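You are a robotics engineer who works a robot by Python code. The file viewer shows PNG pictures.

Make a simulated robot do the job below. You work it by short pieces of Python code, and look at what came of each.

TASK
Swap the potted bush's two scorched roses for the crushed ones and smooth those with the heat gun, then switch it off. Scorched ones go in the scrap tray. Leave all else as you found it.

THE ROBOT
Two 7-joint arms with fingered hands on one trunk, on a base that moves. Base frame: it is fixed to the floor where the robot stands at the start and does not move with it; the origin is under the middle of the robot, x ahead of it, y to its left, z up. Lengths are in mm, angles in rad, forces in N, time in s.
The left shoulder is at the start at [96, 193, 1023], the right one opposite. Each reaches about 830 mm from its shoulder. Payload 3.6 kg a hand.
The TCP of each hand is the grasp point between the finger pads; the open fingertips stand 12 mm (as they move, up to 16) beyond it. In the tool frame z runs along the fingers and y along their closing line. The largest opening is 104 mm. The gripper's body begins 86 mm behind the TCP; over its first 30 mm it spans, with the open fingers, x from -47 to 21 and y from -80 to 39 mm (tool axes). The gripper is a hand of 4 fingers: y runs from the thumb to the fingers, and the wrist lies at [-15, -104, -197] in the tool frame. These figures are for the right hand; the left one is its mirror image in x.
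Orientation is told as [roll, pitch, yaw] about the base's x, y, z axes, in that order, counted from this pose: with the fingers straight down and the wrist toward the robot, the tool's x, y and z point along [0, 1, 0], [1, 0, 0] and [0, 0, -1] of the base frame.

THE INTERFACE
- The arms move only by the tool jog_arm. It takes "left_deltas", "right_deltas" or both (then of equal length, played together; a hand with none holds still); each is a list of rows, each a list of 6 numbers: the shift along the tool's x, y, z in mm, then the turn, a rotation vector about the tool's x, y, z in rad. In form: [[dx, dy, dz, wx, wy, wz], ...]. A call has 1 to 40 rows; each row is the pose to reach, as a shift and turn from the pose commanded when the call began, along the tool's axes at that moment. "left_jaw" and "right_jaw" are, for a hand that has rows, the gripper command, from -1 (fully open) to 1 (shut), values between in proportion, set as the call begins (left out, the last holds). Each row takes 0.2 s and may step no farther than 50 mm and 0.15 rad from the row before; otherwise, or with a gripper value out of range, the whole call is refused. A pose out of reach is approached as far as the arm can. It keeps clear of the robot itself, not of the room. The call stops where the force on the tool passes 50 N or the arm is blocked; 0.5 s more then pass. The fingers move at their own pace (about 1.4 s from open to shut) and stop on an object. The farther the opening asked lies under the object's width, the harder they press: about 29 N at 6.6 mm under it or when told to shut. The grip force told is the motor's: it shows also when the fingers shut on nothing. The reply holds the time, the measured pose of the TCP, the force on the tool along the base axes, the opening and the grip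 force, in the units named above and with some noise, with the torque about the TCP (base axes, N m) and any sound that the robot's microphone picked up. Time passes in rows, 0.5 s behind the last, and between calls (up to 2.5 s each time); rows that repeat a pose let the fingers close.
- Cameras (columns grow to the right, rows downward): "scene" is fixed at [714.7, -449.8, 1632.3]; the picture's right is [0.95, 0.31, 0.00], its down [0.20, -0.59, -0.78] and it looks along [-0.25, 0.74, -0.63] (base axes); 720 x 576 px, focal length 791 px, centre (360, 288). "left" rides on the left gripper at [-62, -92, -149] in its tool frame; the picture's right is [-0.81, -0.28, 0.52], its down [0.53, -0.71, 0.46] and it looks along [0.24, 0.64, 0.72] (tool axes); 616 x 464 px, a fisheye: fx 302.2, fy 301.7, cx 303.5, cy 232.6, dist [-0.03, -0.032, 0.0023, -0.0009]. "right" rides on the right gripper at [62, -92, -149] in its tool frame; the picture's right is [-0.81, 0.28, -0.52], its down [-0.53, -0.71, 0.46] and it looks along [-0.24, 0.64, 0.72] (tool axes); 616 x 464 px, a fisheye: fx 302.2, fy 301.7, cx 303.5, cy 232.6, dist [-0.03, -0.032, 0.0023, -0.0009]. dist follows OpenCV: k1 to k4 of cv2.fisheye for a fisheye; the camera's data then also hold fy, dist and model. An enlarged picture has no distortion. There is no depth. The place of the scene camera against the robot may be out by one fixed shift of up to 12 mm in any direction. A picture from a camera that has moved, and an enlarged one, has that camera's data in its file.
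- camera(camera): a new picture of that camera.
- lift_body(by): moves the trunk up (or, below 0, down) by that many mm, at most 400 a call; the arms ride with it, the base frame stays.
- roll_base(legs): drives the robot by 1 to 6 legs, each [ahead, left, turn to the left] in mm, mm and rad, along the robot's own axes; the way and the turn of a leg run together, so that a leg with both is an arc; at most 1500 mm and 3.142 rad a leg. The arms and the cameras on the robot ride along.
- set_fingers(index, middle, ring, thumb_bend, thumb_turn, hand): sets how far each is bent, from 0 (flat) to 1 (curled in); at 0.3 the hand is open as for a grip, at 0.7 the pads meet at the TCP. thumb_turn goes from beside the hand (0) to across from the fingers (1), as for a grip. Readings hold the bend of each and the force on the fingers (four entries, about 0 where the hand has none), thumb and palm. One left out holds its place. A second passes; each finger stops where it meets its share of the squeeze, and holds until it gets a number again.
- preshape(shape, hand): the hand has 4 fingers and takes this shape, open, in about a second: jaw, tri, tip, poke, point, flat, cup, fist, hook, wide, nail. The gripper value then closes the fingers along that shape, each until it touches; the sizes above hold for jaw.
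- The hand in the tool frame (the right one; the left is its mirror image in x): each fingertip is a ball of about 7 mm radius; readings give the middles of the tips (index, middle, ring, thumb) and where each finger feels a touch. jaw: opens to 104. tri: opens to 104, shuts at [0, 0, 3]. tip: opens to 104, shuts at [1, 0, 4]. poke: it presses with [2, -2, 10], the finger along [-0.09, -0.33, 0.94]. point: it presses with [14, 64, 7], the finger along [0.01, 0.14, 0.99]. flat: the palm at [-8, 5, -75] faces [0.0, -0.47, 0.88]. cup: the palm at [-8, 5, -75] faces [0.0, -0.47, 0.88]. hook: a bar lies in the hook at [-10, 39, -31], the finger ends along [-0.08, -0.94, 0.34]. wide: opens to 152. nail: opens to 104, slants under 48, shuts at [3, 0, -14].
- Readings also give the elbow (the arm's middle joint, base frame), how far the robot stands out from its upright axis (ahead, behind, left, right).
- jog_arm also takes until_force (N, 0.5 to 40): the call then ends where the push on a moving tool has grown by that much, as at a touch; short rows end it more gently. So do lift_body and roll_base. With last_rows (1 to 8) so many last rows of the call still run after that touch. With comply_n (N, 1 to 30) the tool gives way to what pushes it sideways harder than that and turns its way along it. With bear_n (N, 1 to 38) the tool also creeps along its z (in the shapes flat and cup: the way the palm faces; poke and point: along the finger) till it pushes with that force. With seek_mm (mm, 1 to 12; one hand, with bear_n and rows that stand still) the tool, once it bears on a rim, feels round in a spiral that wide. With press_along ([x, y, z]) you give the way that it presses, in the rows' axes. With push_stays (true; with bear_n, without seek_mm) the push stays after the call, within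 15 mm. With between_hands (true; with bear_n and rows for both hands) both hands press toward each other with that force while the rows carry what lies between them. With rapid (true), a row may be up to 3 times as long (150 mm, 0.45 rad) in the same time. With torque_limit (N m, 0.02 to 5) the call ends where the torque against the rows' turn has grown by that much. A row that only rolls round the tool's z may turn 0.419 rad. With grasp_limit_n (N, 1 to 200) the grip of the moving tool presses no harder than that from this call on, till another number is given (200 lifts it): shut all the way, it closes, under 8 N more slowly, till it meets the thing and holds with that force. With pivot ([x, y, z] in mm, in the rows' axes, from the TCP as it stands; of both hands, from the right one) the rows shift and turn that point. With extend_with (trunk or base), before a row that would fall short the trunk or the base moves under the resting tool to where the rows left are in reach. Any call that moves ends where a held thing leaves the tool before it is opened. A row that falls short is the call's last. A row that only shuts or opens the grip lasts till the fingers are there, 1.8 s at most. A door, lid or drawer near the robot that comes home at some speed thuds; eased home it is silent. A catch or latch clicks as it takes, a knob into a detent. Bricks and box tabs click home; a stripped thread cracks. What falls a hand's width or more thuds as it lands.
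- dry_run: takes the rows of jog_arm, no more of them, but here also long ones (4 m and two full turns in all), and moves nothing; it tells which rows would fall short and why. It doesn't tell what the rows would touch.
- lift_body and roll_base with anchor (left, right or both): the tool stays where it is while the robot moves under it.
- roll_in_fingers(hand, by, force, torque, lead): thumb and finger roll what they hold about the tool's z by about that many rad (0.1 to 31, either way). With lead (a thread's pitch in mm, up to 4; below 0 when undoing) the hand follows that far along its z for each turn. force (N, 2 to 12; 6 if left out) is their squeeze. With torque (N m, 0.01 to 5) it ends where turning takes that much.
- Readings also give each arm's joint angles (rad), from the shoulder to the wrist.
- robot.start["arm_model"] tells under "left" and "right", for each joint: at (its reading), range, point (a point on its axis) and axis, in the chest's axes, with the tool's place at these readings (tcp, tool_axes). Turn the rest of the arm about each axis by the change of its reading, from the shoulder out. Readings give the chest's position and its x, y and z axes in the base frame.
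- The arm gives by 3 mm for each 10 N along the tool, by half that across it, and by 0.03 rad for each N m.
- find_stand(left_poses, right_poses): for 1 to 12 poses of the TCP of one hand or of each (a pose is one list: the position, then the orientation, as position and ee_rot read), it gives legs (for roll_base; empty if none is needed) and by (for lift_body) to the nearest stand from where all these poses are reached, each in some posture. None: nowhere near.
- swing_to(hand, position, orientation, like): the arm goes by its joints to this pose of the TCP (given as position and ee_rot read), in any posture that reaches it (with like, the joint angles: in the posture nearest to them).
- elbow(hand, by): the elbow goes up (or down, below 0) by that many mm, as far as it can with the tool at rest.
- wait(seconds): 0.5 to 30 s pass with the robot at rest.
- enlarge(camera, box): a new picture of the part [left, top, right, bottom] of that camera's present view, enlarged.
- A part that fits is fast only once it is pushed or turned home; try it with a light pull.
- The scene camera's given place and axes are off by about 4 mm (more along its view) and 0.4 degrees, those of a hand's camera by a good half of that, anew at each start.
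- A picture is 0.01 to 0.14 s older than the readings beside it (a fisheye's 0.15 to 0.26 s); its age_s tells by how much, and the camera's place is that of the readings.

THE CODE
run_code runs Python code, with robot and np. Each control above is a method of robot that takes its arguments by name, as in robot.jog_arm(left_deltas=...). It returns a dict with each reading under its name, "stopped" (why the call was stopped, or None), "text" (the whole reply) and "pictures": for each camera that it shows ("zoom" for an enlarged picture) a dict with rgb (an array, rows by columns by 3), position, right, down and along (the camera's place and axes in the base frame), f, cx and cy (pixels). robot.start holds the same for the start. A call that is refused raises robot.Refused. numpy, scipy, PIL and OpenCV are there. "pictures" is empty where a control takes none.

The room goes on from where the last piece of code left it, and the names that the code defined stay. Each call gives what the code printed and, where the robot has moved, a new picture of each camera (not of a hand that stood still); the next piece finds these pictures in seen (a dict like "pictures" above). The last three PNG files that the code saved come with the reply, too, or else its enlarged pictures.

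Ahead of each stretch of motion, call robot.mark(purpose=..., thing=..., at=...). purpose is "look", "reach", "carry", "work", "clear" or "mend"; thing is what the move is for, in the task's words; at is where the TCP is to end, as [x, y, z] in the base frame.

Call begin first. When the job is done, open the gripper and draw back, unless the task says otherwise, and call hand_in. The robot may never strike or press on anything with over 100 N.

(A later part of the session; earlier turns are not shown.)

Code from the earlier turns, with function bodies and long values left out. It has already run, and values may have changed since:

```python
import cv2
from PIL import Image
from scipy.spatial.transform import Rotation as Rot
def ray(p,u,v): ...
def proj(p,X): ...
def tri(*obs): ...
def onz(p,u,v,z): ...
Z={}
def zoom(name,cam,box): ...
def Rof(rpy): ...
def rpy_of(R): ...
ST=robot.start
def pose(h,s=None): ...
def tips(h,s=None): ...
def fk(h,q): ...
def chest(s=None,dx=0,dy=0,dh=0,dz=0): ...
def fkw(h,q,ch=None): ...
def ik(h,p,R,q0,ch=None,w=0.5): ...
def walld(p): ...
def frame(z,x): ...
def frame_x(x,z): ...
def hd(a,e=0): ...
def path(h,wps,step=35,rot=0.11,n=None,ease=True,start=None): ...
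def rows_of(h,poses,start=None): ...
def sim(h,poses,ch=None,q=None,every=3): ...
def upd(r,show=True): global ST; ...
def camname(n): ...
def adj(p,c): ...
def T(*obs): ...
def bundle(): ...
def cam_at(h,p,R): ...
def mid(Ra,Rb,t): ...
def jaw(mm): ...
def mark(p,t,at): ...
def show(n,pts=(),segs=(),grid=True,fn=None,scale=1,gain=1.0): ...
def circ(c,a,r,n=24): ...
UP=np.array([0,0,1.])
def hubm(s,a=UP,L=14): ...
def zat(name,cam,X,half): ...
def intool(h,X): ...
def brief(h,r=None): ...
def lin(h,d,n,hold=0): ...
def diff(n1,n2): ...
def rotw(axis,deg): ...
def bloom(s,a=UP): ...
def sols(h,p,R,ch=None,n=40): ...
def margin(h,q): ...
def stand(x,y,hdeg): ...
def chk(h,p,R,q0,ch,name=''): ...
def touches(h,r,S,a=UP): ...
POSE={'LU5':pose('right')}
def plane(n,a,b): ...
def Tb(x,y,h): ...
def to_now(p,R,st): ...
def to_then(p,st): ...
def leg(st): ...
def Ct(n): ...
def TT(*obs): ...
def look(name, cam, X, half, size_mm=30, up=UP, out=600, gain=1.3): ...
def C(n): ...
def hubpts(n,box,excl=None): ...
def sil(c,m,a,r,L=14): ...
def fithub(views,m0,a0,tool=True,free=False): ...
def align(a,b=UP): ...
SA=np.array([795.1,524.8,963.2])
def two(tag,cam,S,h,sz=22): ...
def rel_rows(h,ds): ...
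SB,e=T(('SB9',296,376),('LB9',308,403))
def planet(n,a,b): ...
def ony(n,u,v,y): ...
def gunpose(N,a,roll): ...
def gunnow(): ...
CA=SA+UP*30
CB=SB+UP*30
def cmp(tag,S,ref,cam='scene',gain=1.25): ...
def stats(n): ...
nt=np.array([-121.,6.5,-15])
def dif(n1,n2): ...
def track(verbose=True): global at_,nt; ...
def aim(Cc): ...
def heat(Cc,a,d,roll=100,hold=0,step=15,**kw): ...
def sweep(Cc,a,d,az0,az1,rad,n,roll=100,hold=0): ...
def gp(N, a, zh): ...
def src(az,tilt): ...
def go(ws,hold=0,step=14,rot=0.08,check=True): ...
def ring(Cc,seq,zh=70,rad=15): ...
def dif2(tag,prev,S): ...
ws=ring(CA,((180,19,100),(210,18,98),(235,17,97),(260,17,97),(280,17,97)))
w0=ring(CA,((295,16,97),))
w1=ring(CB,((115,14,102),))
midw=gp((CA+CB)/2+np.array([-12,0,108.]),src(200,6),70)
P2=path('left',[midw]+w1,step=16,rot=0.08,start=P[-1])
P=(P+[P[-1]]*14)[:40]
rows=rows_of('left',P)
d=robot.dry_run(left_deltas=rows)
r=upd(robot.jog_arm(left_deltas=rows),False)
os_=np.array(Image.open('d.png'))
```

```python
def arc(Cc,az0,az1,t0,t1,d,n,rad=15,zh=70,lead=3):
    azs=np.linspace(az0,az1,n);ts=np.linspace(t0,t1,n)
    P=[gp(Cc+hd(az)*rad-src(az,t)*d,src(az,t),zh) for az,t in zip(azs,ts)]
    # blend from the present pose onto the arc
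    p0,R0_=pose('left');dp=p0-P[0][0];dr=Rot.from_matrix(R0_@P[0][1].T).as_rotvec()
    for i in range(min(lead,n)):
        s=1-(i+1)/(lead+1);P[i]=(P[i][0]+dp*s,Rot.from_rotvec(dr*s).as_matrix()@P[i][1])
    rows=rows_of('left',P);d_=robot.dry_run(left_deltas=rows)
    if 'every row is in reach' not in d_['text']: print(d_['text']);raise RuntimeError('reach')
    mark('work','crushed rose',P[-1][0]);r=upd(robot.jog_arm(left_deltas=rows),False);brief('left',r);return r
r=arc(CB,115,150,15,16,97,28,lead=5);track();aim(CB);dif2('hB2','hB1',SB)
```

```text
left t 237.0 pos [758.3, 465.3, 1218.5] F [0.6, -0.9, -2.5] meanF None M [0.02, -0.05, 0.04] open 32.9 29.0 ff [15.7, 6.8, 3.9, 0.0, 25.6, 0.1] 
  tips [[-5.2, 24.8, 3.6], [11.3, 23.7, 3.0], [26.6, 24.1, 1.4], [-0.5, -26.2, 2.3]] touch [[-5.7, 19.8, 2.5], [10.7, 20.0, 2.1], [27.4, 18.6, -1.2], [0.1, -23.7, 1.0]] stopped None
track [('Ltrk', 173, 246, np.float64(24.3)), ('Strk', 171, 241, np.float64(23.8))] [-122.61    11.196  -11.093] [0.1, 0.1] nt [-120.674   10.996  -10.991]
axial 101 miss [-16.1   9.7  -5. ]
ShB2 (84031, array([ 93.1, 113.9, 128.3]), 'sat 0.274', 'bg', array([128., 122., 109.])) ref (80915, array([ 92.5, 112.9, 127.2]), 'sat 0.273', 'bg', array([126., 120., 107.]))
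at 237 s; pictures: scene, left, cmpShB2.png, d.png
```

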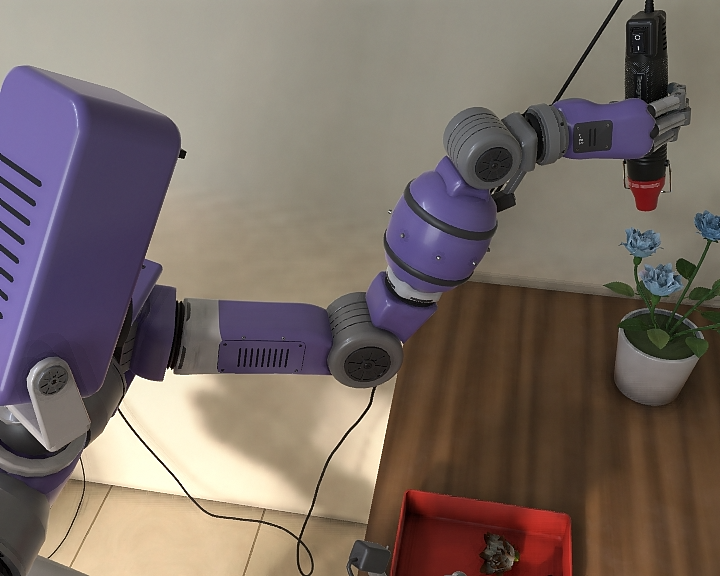

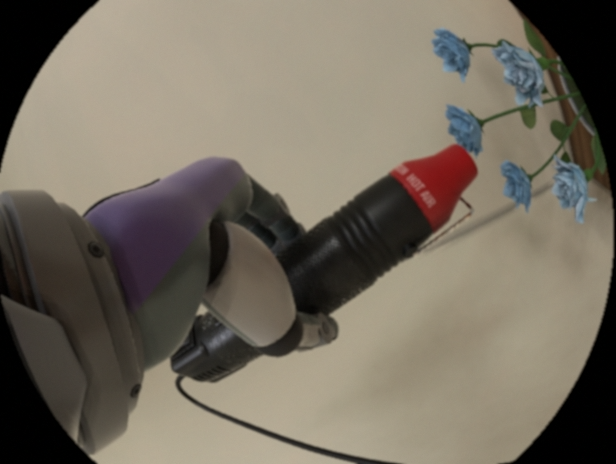

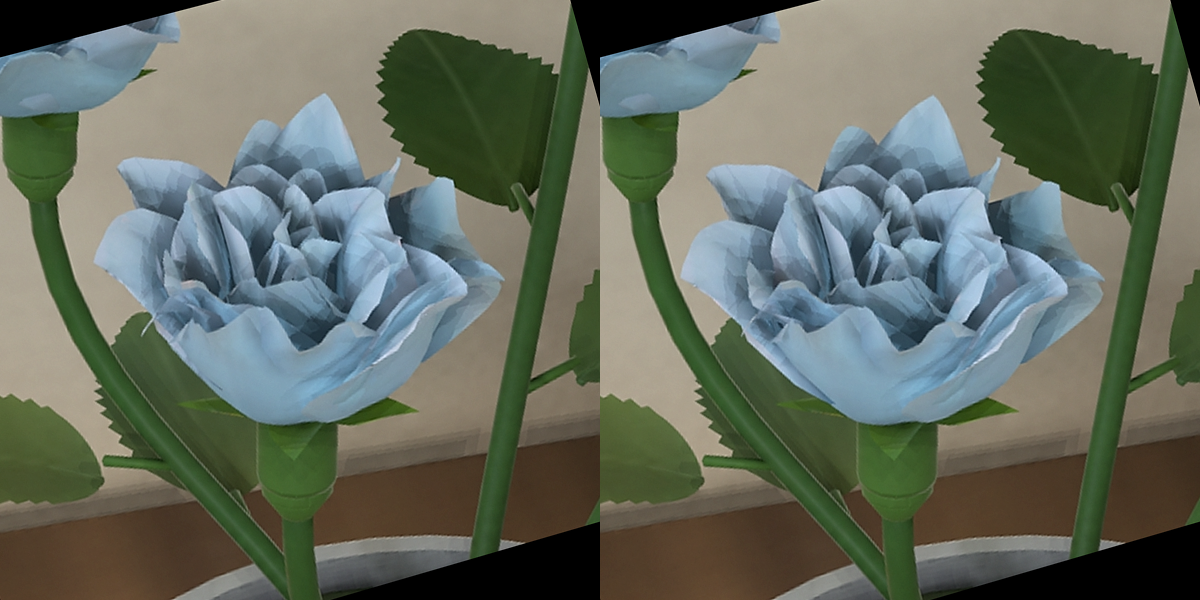

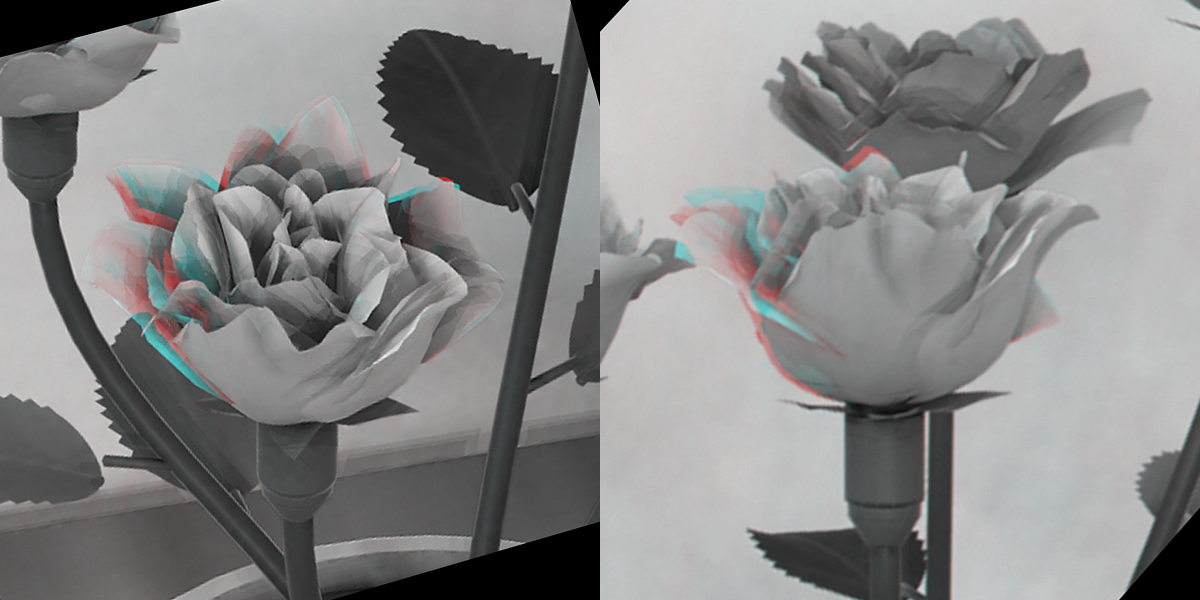

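```python
def snap(tag,S):
    look('S'+tag,'scene',S+UP*30,32,size_mm=40);look('R'+tag,'right',S+UP*30,22,size_mm=40)
def difs(tags,name='d.png'):
    out=[]
    for a_,b_ in zip(tags[:-1],tags[1:]):
        row=[]
        for c in 'SR':
            a=Z[c+a_]['rgb'].astype(float);b=Z[c+b_]['rgb'].astype(float);b*=a.mean()/b.mean()
            row.append(np.clip(np.dstack([a[...,0],b[...,0],b[...,0]])*1.4,0,255).astype(np.uint8)[60:480])
        out.append(np.hstack(row))
    Image.fromarray(np.vstack(out)).save(name)
r=arc(CB,150,170,16,16,97,14);snap('hB3',SB)
r=arc(CB,170,195,16,16,97,14);track();aim(CB);cmp('hB4',SB,'ShB0');snap('hB4',SB);difs(['hB2','hB3','hB4'])
```

```text
left t 240.3 pos [749.5, 439.7, 1218.5] F [0.5, -0.3, -4.1] meanF None M [-0.01, -0.09, 0.04] open 33.2 29.0 ff [15.2, 6.7, 4.9, 0.0, 26.1, 0.1] 
  tips [[-5.3, 24.0, 4.5], [11.3, 23.7, 3.0], [28.0, 24.3, 1.4], [0.1, -26.7, 2.0]] touch [[-5.3, 21.4, 2.9], [11.1, 19.8, 2.5], [26.5, 19.0, -1.0], [0.6, -22.9, -0.2]] stopped None
left t 243.6 pos [748.8, 406.4, 1219.7] F [0.8, 1.0, -1.3] meanF None M [0.02, -0.07, -0.03] open 28.3 29.0 ff [6.2, 0.1, 0.0, 0.0, 2.2, 0.0] 
  tips [[-5.9, 16.2, 2.4], [11.2, 19.5, 2.2], [26.5, 19.4, -1.2], [0.0, -11.1, -1.1]] touch [[-10.0, 28.4, -41.9], None, None, [0.7, -17.5, -27.2]] stopped None
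track [('Ltrk', 254, 337, np.float64(10.8)), ('Strk', 82, 333, np.float64(37.2))] None None nt [-120.674   10.996  -10.991]
axial 102 miss [-14.2  -3.6  -4.3]
ShB4 (85540, array([ 91.6, 112.1, 126.1]), 'sat 0.273', 'bg', array([126., 120., 107.])) ref (80802, array([ 89.8, 110. , 123.9]), 'sat 0.276', 'bg', array([126., 120., 107.]))
at 247 s; pictures: scene, left, cmpShB4.png, d.png
```

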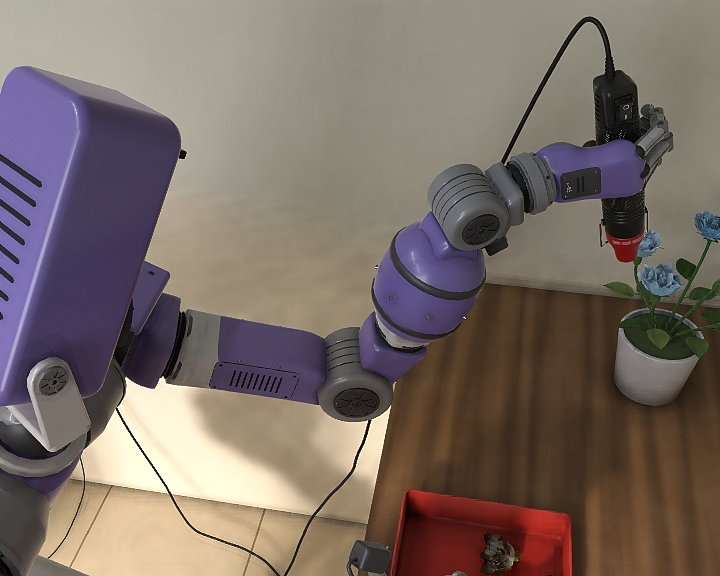

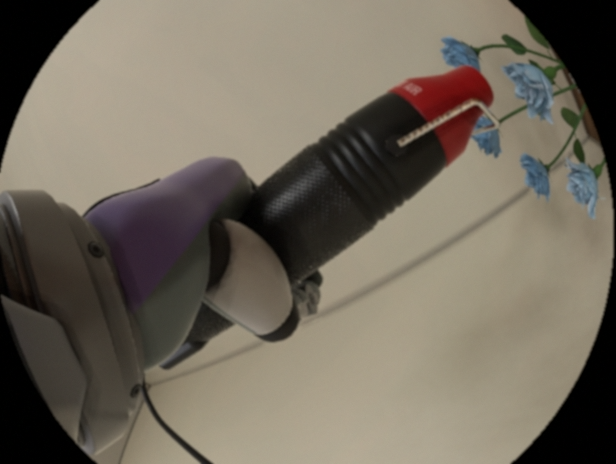

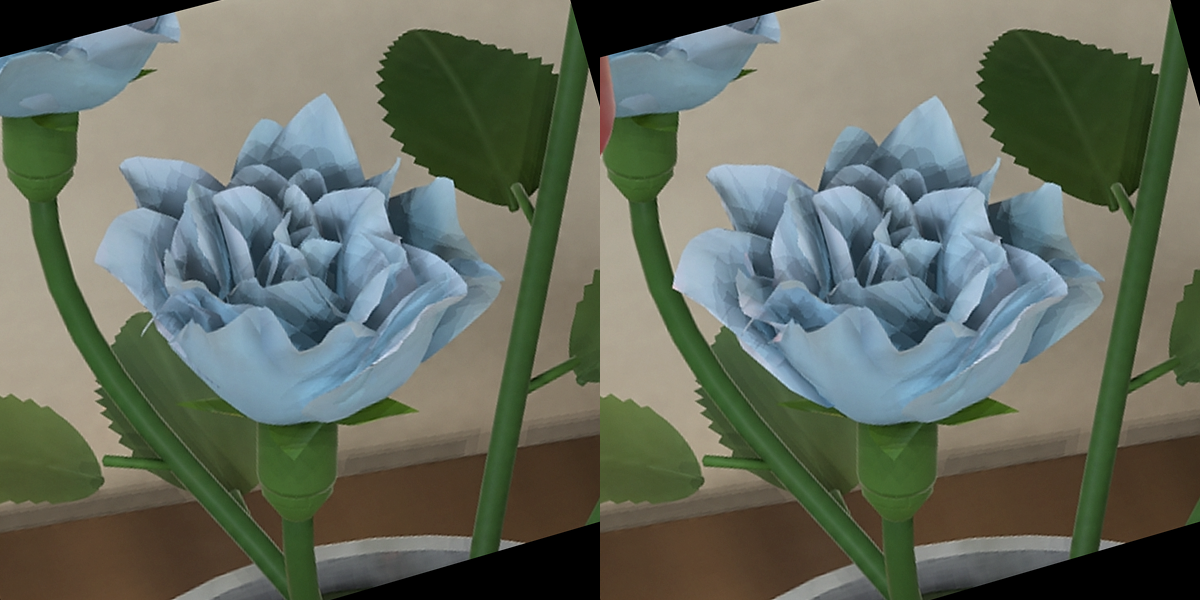

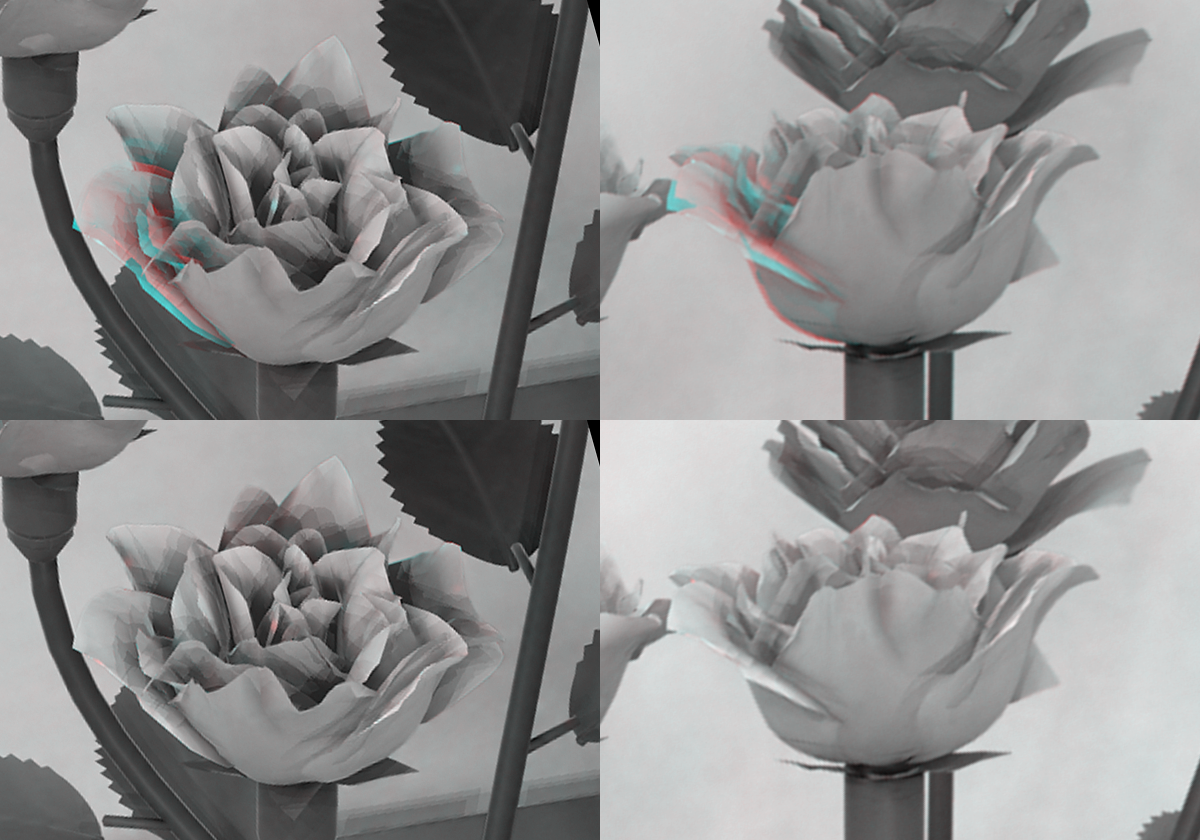

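```python
rr=robot.camera(camera='left');print(rr['text'][:1500]);print(list(rr.keys()))
p,R=pose('left');print(p,R)
X=p+R@np.array([0,0,-30.])
look('Sk','scene',X,130,size_mm=170,out=800);look('Rk','right',X,110,size_mm=170,out=800)
Image.fromarray(np.clip(np.hstack([Z['Sk']['rgb'],Z['Rk']['rgb']])*1.7,0,255).astype(np.uint8)).save('k.png')
z=robot.enlarge(camera='left',box=[130,30,530,430])['pictures']['zoom'];Image.fromarray(np.clip(z['rgb']*1.7,0,255).astype(np.uint8)).save('l.png')
```

```text
taken
['stopped', 'text', 'taken', 'pictures']
[ 748.8  406.4 1219.7] [[-0.189  0.939  0.288]
 [-0.156 -0.318  0.935]
 [ 0.969  0.132  0.207]]
at 249 s; pictures: k.png, l.png
```

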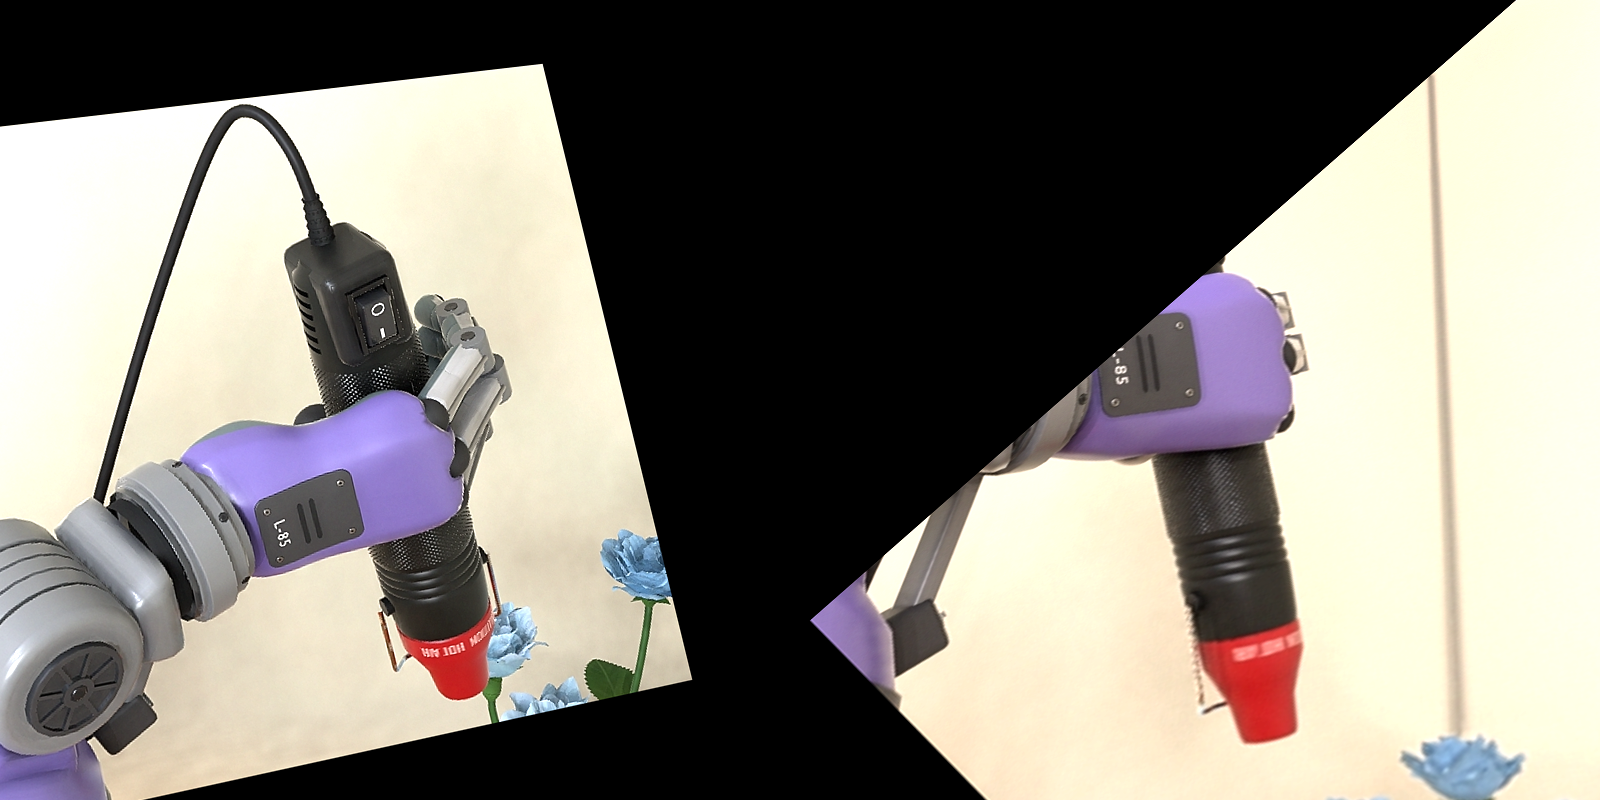

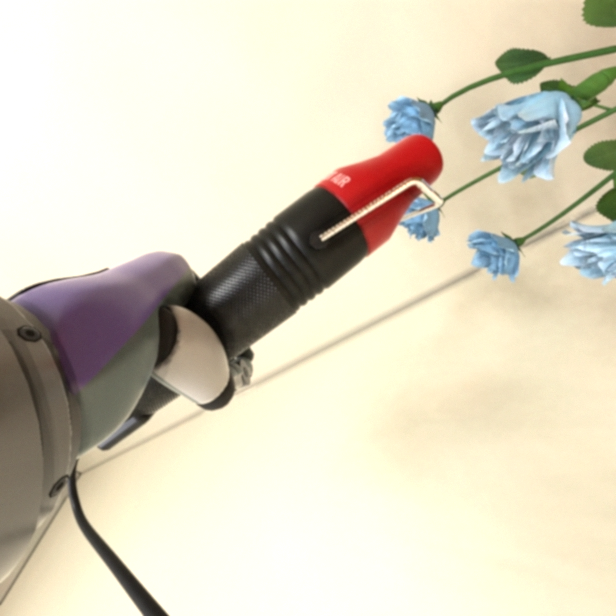

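```python
r=upd(robot.wait(seconds=0.5),False);brief('left',r);print(r['left_bend'])
look('Sk2','scene',X,130,size_mm=170,out=800);look('Rk2','right',X,110,size_mm=170,out=800)
o=[]
for c in 'SR':
    a=Z[c+'k']['rgb'].astype(float);b=Z[c+'k2']['rgb'].astype(float);o.append(np.clip(np.dstack([a[...,0],b[...,0],b[...,0]])*1.5,0,255).astype(np.uint8))
Image.fromarray(np.hstack(o)).save('d.png')
print('nozzle',T(('Sk',462,686),('Rk',1269-800,738)))
print('ring',T(('Sk',446,632),('Rk',1251-800,636)))
```

```text
left t 250.0 pos [749.1, 405.9, 1219.6] F [0.3, 0.7, -3.0] meanF [-0.28, -0.06, -2.97] M [0.11, -0.12, 0.02] open 14.8 29.2 ff [28.7, 0.1, 0.0, 0.0, 29.6, 0.5] 
  tips [[-5.7, 4.9, -0.4], [11.0, 6.2, 0.2], [26.2, 8.3, -2.0], [0.7, -4.6, -0.8]] touch [[-9.3, 23.0, -57.4], None, None, [-6.6, -21.7, -61.8]] stopped None
[0.72, 0.72, 0.71, 0.65, 1.0]
nozzle (array([ 766.754,  367.696, 1074.591]), [1.0, 1.0])
ring (array([ 756.89 ,  353.328, 1113.599]), [2.5, 2.5])
at 250 s; pictures: scene, d.png
```

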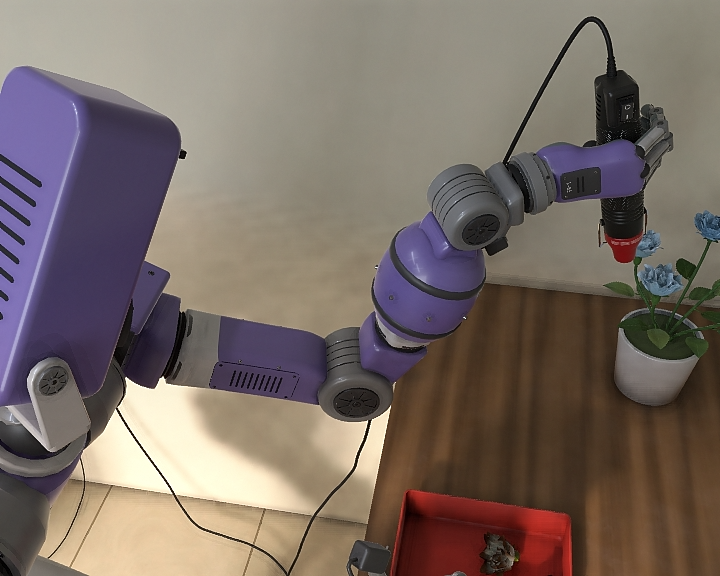

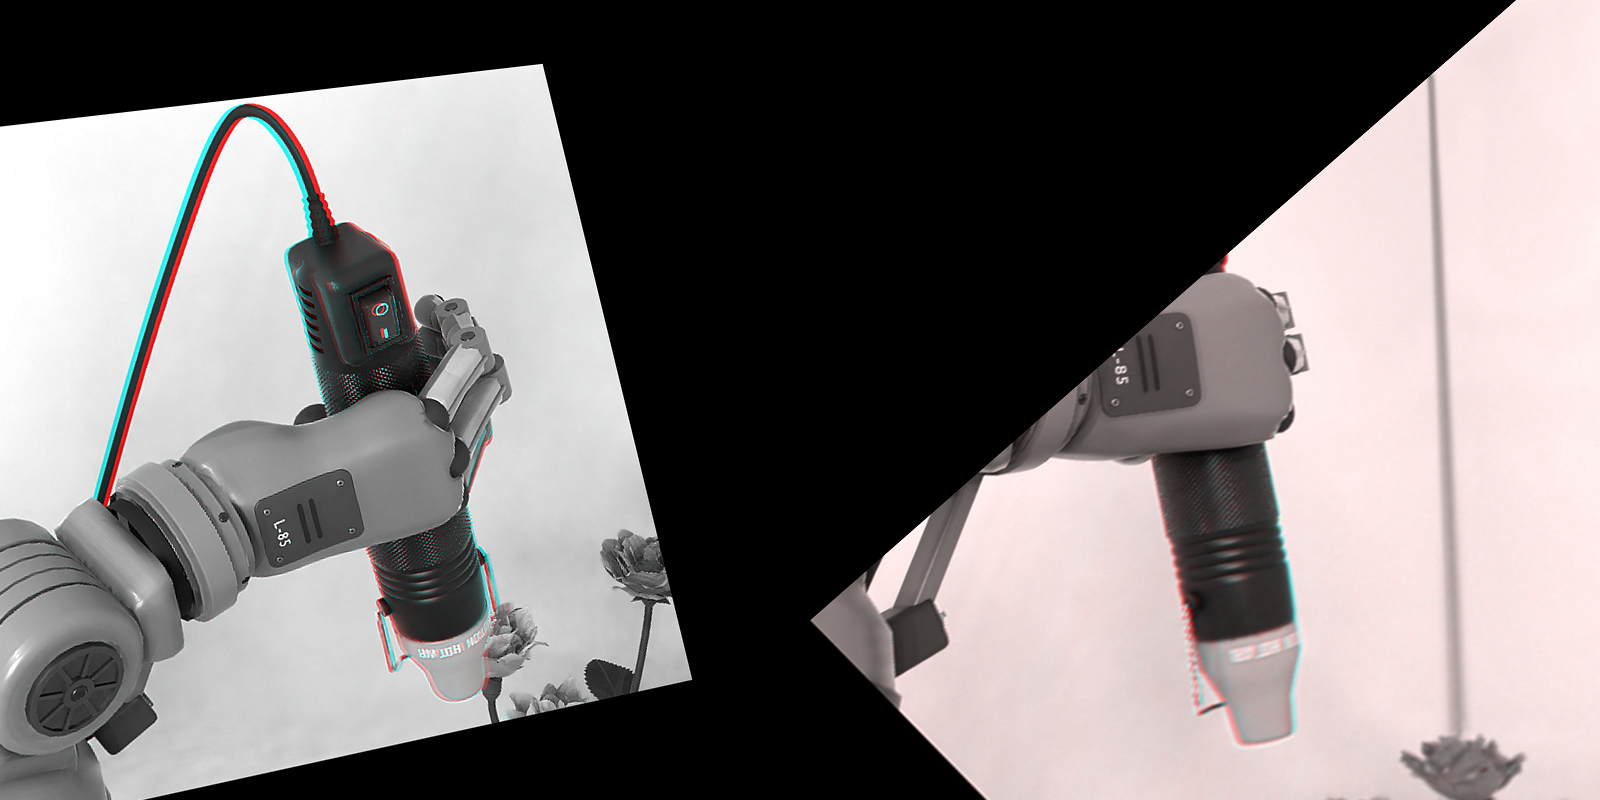

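```python
PIV=np.array([-8,0.6,-59.6]);p,R=pose('left')
nt=R.T@(np.array([766.8,367.7,1074.6])-p);at_=(nt-PIV)/np.linalg.norm(nt-PIV);print(nt,at_)
def track(verbose=True,upd_piv=True):
    global nt,at_,PIV
    t=ST['left_touch']
    N,a=gunnow();obs=[];ims=[]
    for cam,half in (('left',95),('scene',45),('right',30)):
        n=cam[0].upper()+'trk'
        try: look(n,cam,N-a*15,half,size_mm=45,up=-a,out=360)
        except Exception as e: continue
        POSE[n]=pose('left');ims.append(Z[n]['rgb'])
        im=Z[n]['rgb'].astype(float);m=((im[...,0]>1.7*im[...,1])&(im[...,0]>1.6*im[...,2])&(im[...,0]>35)).astype(np.uint8)
        m=cv2.morphologyEx(m,cv2.MORPH_CLOSE,np.ones((13,13),np.uint8))
        k,lab,st,_=cv2.connectedComponentsWithStats(m)
        if k<2: continue
        m=lab==1+np.argmax(st[1:,4]);ys=np.where(m.any(1))[0];y1=ys.max()
        c=Z[n];sn=abs(c['along']@a);y0=int(y1-11.5*sn*4)
        rows=[y for y in range(y0-20,y0-2) if m[y].any()]
        if not rows: continue
        xs=np.array([(np.where(m[y])[0].min(),np.where(m[y])[0].max()) for y in rows])
        obs.append((n,xs.mean(),y0,np.mean(xs[:,1]-xs[:,0])/4))
    Image.fromarray(np.clip(np.hstack(ims)*1.5,0,255).astype(np.uint8)).save('trk.png')
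    good=[o for o in obs if 19<o[3]<29]
    X=e=None
    if len(good)>=2:
        X,e=TT(*[o[:3] for o in good])
        if max(e)<4: nt=X;at_=(X-PIV)/np.linalg.norm(X-PIV)
    if verbose: print('track',[(o[0],round(o[1]),round(o[2]),round(float(o[3]),1)) for o in obs],X,e,'nt',nt,'at',at_)
track();aim(CB)
for az,t,zh in ((265,42,70),(255,42,60),(265,42,50),(270,35,70),(340,15,70),(340,10,70),(40,8,70)):
    a=src(az,t);w=gp(CB+hd(az)*12-a*(122 if t>30 else 98),a,zh);print(np.round(w[0]));chk('left',*w,ST['left_joint angles'],chest(),'%d/%d/%d'%(az,t,zh))
```

```text
[-138.061   10.02   -60.301] [-0.997  0.072 -0.005]
track [('Ltrk', 173, 234, 21.2), ('Strk', 177, 222, 23.2), ('Rtrk', 170, 233, 23.2)] [-137.916    7.984  -59.625] [0.6, 0.9, 1.0] nt [-137.916    7.984  -59.625] at [-0.998  0.057 -0.   ]
axial 84 miss [-35.1 -42.1 -14.7]
[ 828.  277. 1239.]
   265/42/70 left e0.0 m0.64 [ 1.81  0.24 -0.35  1.55 -0.35 -0.88 -1.68] el [482. 226. 928.] wr [ 653.  166. 1154.] wall [406. 489.]
[ 802.  278. 1239.]
   255/42/60 left e0.0 m0.79 [ 1.75  0.39 -0.33  1.72 -0.04 -0.87 -1.74] el [457. 268. 919.] wr [ 611.  199. 1154.] wall [361. 450.]
[ 848.  266. 1231.]
   265/42/50 left e0.0 m0.75 [ 1.9   0.35 -0.31  1.54  0.32 -1.02 -2.07] el [475. 260. 958.] wr [ 632.  216. 1197.] wall [371. 436.]
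[ 844.  306. 1253.]
   270/35/70 left e0.0 m0.60 [ 1.92  0.2  -0.29  1.39 -0.32 -0.93 -1.68] el [495. 216. 963.] wr [ 670.  181. 1190.] wall [418. 476.]
[ 909.  454. 1236.]
   340/15/70 left e25.5 m0.16 [ 2.54  0.2  -0.42  0.19 -0.04 -0.68 -1.46] el [ 476.  211. 1147.] wr [ 727.  299. 1262.] wall [420. 367.]
[ 890.  460. 1241.]
   340/10/70 left e10.8 m0.16 [ 2.55  0.21 -0.35  0.19 -0.1  -0.67 -1.41] el [ 472.  215. 1152.] wr [ 720.  308. 1270.] wall [415. 357.]
[ 874.  507. 1235.]
   40/8/70 left e16.8 m0.16 [ 2.56  0.3  -0.36  0.19  0.05 -0.66 -1.41] el [ 461.  240. 1152.] wr [ 699.  356. 1271.] wall [389. 307.]
at 250 s; pictures: trk.png
```

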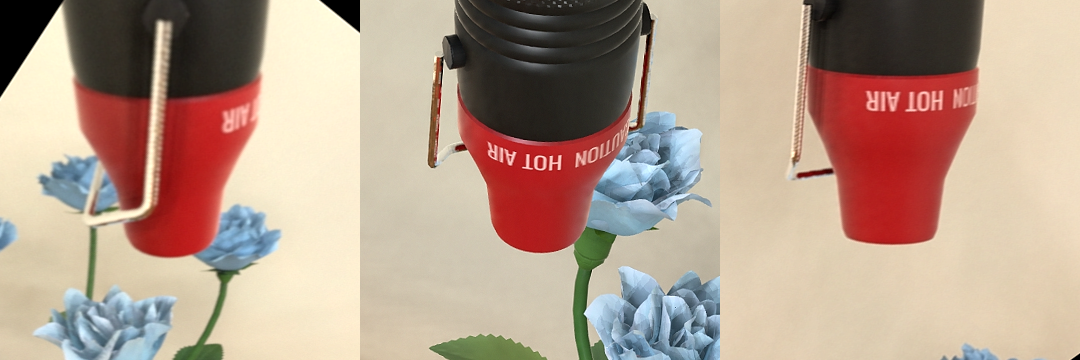

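```python
a=src(260,42);w=gp(CB+hd(260)*12-a*128,a,60)
P=path('left',[w],step=14,rot=0.06);rows=rows_of('left',P);print(len(P),robot.dry_run(left_deltas=rows)['text'][:60])
mark('mend','heat gun',w[0]);r=upd(robot.jog_arm(left_deltas=rows),False);brief('left',r)
if r['left_finger forces'][0]>15 and r['stopped'] is None:
    r=upd(robot.set_fingers(index=0.95,middle=0.95,ring=0.95,thumb_bend=0.9,hand='left'),False);brief('left',r);print(r['left_bend'])
track();aim(CB);cmp('hB5',SB,'ShB4');snap('hB5',SB)
```

```text
13 every row is in reach
left fingertips at the last pose, as n
left t 253.0 pos [821.3, 270.1, 1242.3] F [-0.6, 0.8, -3.5] meanF None M [0.06, -0.18, 0.01] open 14.3 29.4 ff [30.6, 0.0, 0.0, 0.0, 30.5, 0.4] 
  tips [[-7.5, 3.4, -1.6], [11.3, 5.3, -0.9], [26.2, 8.3, -2.0], [-0.2, -4.4, -2.0]] touch [[-10.9, 23.2, -56.8], None, None, [-6.4, -21.8, -62.6]] stopped None
left t 254.4 pos [821.0, 270.1, 1242.5] F [0.5, 1.1, -3.5] meanF [-0.01, -0.12, -2.92] M [0.08, -0.14, 0.03] open 0.0 48.7 ff [28.4, 4.7, 17.0, 0.0, 46.3, 0.3] 
  tips [[-7.4, 0.8, -4.0], [8.8, -17.9, -22.8], [24.2, -17.6, -24.3], [-3.0, -8.8, 1.3]] touch [[-11.5, 23.6, -56.7], [9.6, 19.8, -49.2], [27.7, 17.0, -51.2], [-5.0, -23.4, -58.5]] stopped None
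[0.74, 0.84, 0.83, 0.66, 1.0]
track [('Ltrk', 200, 220, 20.4), ('Rtrk', 206, 224, 22.2)] [-136.279   14.611  -60.29 ] [0.6, 0.6] nt [-136.279   14.611  -60.29 ] at [-0.994  0.109 -0.005]
axial 137 miss [  9.8 -13.9  -9.5]
ShB5 (110542, array([ 89.6,  93.3, 120.3]), 'sat 0.255', 'bg', array([114., 106.,  92.])) ref (85535, array([ 91.3, 111.8, 125.8]), 'sat 0.274', 'bg', array([126., 120., 107.]))
at 257 s; pictures: scene, left, trk.png, cmpShB5.png
```

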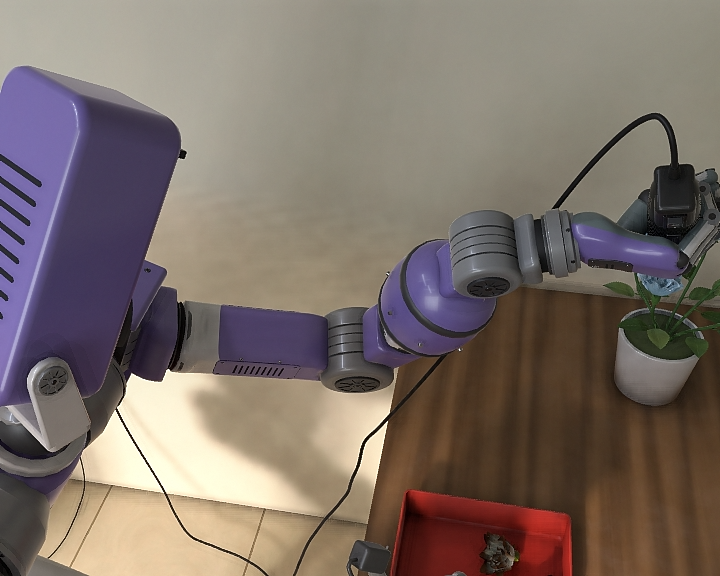

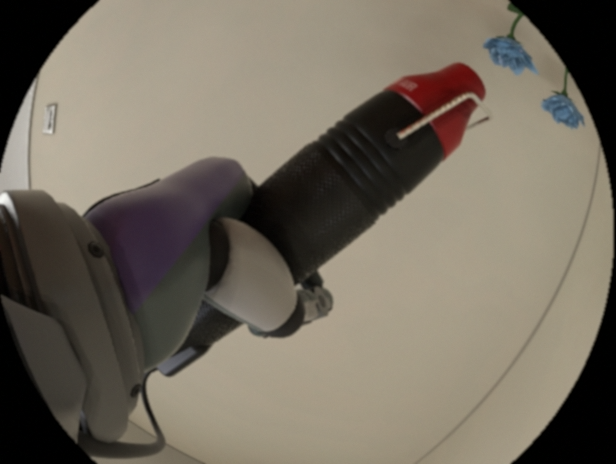

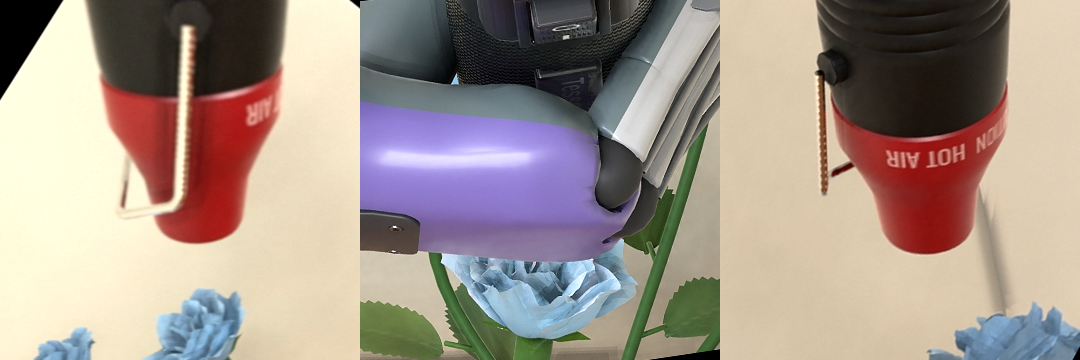

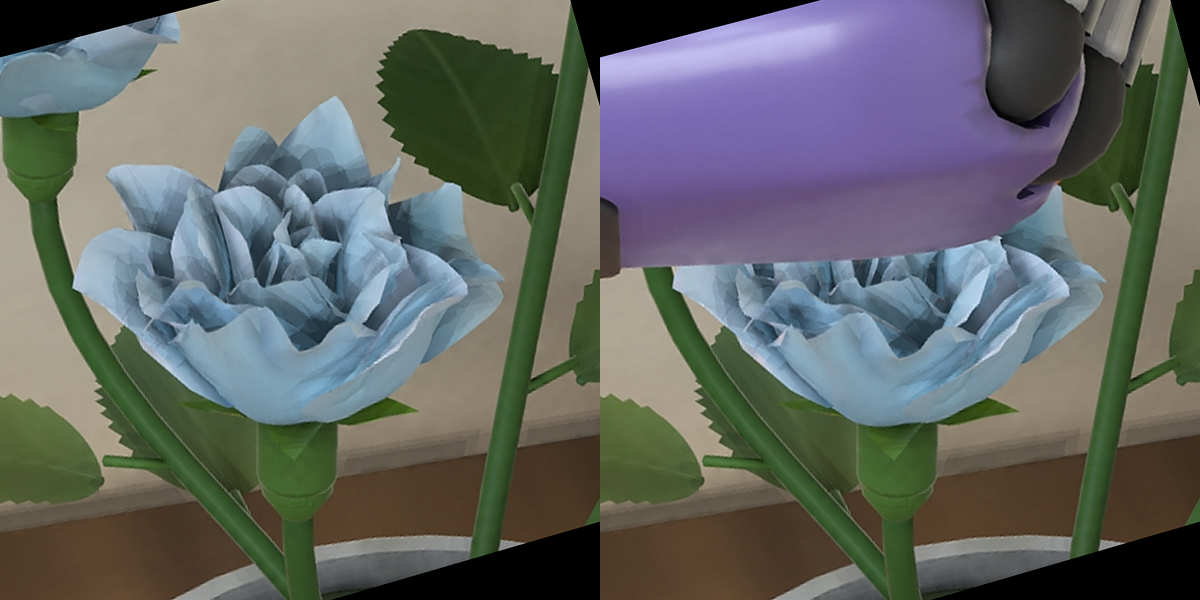

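```python
print(ST['chest position'],ST['chest axes'])
PIV=np.array([-7.5,0.3,-58.5]);at_=(nt-PIV)/np.linalg.norm(nt-PIV);print(at_)
for nm,ch in (('now',chest()),('fw70',chest(dx=70,dy=12)),):
  print(nm)
  for az,t,zh in ((300,22,65),(340,15,65),(340,10,65),(20,10,65),(45,9,65),(80,14,65)):
    a=src(az,t);w=gp(CB+hd(az)*13-a*98,a,zh);chk('left',*w,ST['left_joint angles'],ch,'%d/%d/%d'%(az,t,zh))
```

```text
[220.0, -77.6, 1036.0] [[0.7913, 0.1304, -0.5974], [-0.1627, 0.9867, -0.0001], [0.5894, 0.0973, 0.8019]]
[-0.994  0.11  -0.014]
now
   300/22/65 left e0.0 m0.61 [ 2.28  0.21 -0.33  0.73 -0.08 -0.91 -1.68] el [ 496.  218. 1074.] wr [ 722.  249. 1252.] wall [416. 416.]
   340/15/65 left e26.5 m0.16 [ 2.55  0.22 -0.54  0.19  0.2  -0.69 -1.61] el [ 474.  215. 1149.] wr [ 723.  307. 1265.] wall [416. 358.]
   340/10/65 left e11.5 m0.16 [ 2.56  0.24 -0.5   0.19  0.19 -0.68 -1.57] el [ 470.  220. 1153.] wr [ 715.  317. 1273.] wall [410. 347.]
   20/10/65 left e27.4 m0.16 [ 2.56  0.3  -0.49  0.19  0.29 -0.67 -1.59] el [ 463.  238. 1151.] wr [ 702.  352. 1268.] wall [391. 311.]
   45/9/65 left e20.9 m0.16 [ 2.57  0.34 -0.53  0.19  0.38 -0.66 -1.57] el [ 457.  248. 1152.] wr [ 691.  371. 1271.] wall [381. 290.]
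   80/14/65 left e17.1 m0.16 [ 2.57  0.4  -0.39  0.19  0.4  -0.68 -1.59] el [ 446.  269. 1152.] wr [ 669.  410. 1270.] wall [359. 249.]
fw70
   300/22/65 left e0.0 m0.70 [ 2.08  0.3  -0.28  1.28 -0.03 -1.24 -1.72] el [ 558.  260. 1014.] wr [ 722.  249. 1252.] wall [383. 416.]
   340/15/65 left e0.0 m0.66 [ 2.31  0.3  -0.24  0.83  0.01 -1.15 -1.65] el [ 553.  259. 1081.] wr [ 749.  310. 1288.] wall [383. 359.]
   340/10/65 left e0.0 m0.74 [ 2.23  0.34 -0.19  1.    0.03 -1.19 -1.62] el [ 551.  271. 1058.] wr [ 726.  319. 1283.] wall [370. 347.]
   20/10/65 left e0.0 m0.64 [ 2.33  0.36 -0.17  0.8   0.07 -1.13 -1.61] el [ 542.  278. 1086.] wr [ 727.  359. 1293.] wall [362. 308.]
   45/9/65 left e0.0 m0.68 [ 2.29  0.4  -0.12  0.88  0.11 -1.15 -1.59] el [ 537.  291. 1075.] wr [ 709.  378. 1290.] wall [349. 286.]
   80/14/65 left e0.0 m0.70 [ 2.27  0.46 -0.04  0.9   0.19 -1.16 -1.56] el [ 526.  309. 1069.] wr [ 683.  418. 1286.] wall [330. 243.]
at 257 s; pictures: none, as the robot has not moved
```

```python
print(robot.start['stands out'] if 'stands out' in robot.start else robot.start.keys())
s=robot.start['pictures']
pr=robot.camera(camera='right')['pictures']['right']
Image.fromarray(np.vstack([np.hstack([s['left']['rgb'],s['right']['rgb']]),np.hstack([pr['rgb'],pr['rgb']*0])])).save('st.png')
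Image.fromarray(s['scene']['rgb']).save('s0.png')
for c in ('left','right'): print(c,np.round(s[c]['position']),np.round(s[c]['along'],2))
print(np.round(pr['position']),np.round(pr['along'],2))
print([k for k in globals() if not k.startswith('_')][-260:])
```

```text
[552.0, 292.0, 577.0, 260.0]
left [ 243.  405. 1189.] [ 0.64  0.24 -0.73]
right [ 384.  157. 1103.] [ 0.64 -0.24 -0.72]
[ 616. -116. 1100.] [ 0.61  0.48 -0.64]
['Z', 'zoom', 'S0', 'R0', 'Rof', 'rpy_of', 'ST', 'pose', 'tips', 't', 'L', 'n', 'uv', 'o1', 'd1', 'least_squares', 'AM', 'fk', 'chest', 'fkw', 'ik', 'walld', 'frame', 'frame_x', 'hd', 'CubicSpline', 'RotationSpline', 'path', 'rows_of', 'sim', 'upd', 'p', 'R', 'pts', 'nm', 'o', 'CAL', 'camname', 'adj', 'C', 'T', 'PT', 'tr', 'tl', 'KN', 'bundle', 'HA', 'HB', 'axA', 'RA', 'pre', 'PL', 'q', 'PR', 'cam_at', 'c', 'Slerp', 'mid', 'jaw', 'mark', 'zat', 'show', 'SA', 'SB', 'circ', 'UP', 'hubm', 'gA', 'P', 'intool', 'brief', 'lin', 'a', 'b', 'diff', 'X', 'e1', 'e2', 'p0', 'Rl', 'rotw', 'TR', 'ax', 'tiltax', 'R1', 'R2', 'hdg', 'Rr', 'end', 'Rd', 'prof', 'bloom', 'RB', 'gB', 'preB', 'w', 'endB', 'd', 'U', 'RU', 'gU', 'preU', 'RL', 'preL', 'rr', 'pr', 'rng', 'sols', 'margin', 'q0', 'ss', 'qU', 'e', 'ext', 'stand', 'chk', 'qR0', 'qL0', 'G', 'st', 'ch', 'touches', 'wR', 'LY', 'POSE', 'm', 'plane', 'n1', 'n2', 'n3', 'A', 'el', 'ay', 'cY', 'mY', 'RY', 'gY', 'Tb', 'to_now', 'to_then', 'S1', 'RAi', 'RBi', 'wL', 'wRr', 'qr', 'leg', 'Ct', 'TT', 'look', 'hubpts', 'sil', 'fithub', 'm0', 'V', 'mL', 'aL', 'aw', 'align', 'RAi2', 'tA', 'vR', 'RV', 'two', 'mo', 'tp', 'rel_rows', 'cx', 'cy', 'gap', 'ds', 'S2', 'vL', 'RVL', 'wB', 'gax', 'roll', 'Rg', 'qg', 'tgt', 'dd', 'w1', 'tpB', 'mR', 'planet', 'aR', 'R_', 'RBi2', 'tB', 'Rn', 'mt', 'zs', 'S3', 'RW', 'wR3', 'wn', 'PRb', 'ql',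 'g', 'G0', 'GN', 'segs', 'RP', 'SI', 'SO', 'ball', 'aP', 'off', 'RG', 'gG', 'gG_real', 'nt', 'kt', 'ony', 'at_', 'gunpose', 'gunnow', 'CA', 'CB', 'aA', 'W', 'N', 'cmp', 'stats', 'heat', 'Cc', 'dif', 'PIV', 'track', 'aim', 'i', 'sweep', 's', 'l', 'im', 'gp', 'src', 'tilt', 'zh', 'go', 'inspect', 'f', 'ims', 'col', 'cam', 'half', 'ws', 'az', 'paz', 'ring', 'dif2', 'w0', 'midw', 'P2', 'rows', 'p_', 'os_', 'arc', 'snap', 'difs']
at 257 s; pictures: st.png, s0.png
```

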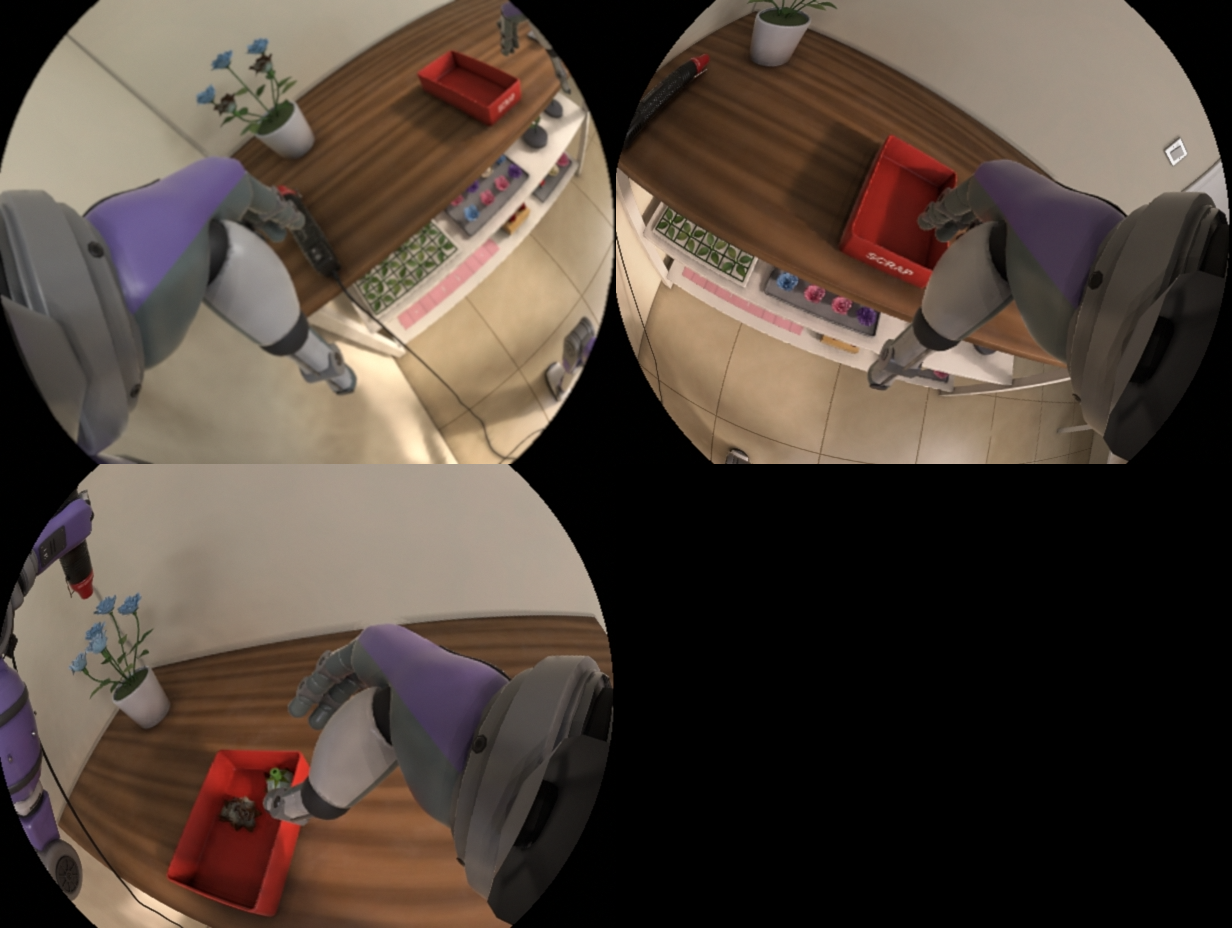

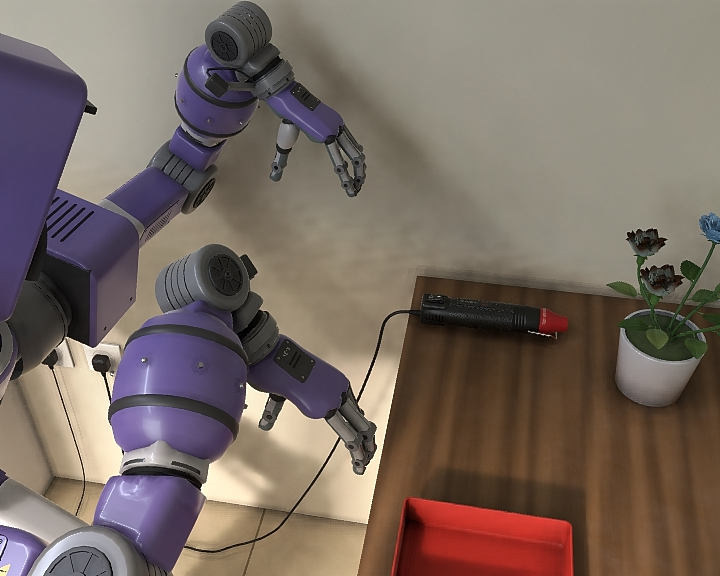

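```python
for z_ in (0,60,150):
    print(z_,'base corner',np.round(onz(s['left'],548,378,z_)),np.round(onz(s['left'],584,318,z_)),np.round(onz(s['right'],121,448,z_)))
print('shelf/leg foot',np.round(onz(s['left'],400,356,0)),np.round(onz(s['left'],400,356,100)),np.round(onz(s['left'],500,255,100)),np.round(onz(s['right'],200,355,100)))
print('table edge',np.round(onz(s['left'],420,230,780)),np.round(onz(s['left'],520,130,780)),np.round(onz(s['right'],200,285,780)))
```

```text
0 base corner [ 43. 124.   0.] [ 135. -136.    0.] [ 95. 118.   0.]
60 base corner [ 53. 138.  60.] [ 140. -109.   60.] [110. 120.  60.]
150 base corner [ 68. 159. 150.] [149. -68. 150.] [134. 123. 150.]
shelf/leg foot [477. 615.   0.] [457. 597. 100.] [582.  85. 100.] [575.   2. 100.]
table edge [478. 364. 780.] [526.  88. 780.] [518. 141. 780.]
at 257 s; pictures: none, as the robot has not moved
```

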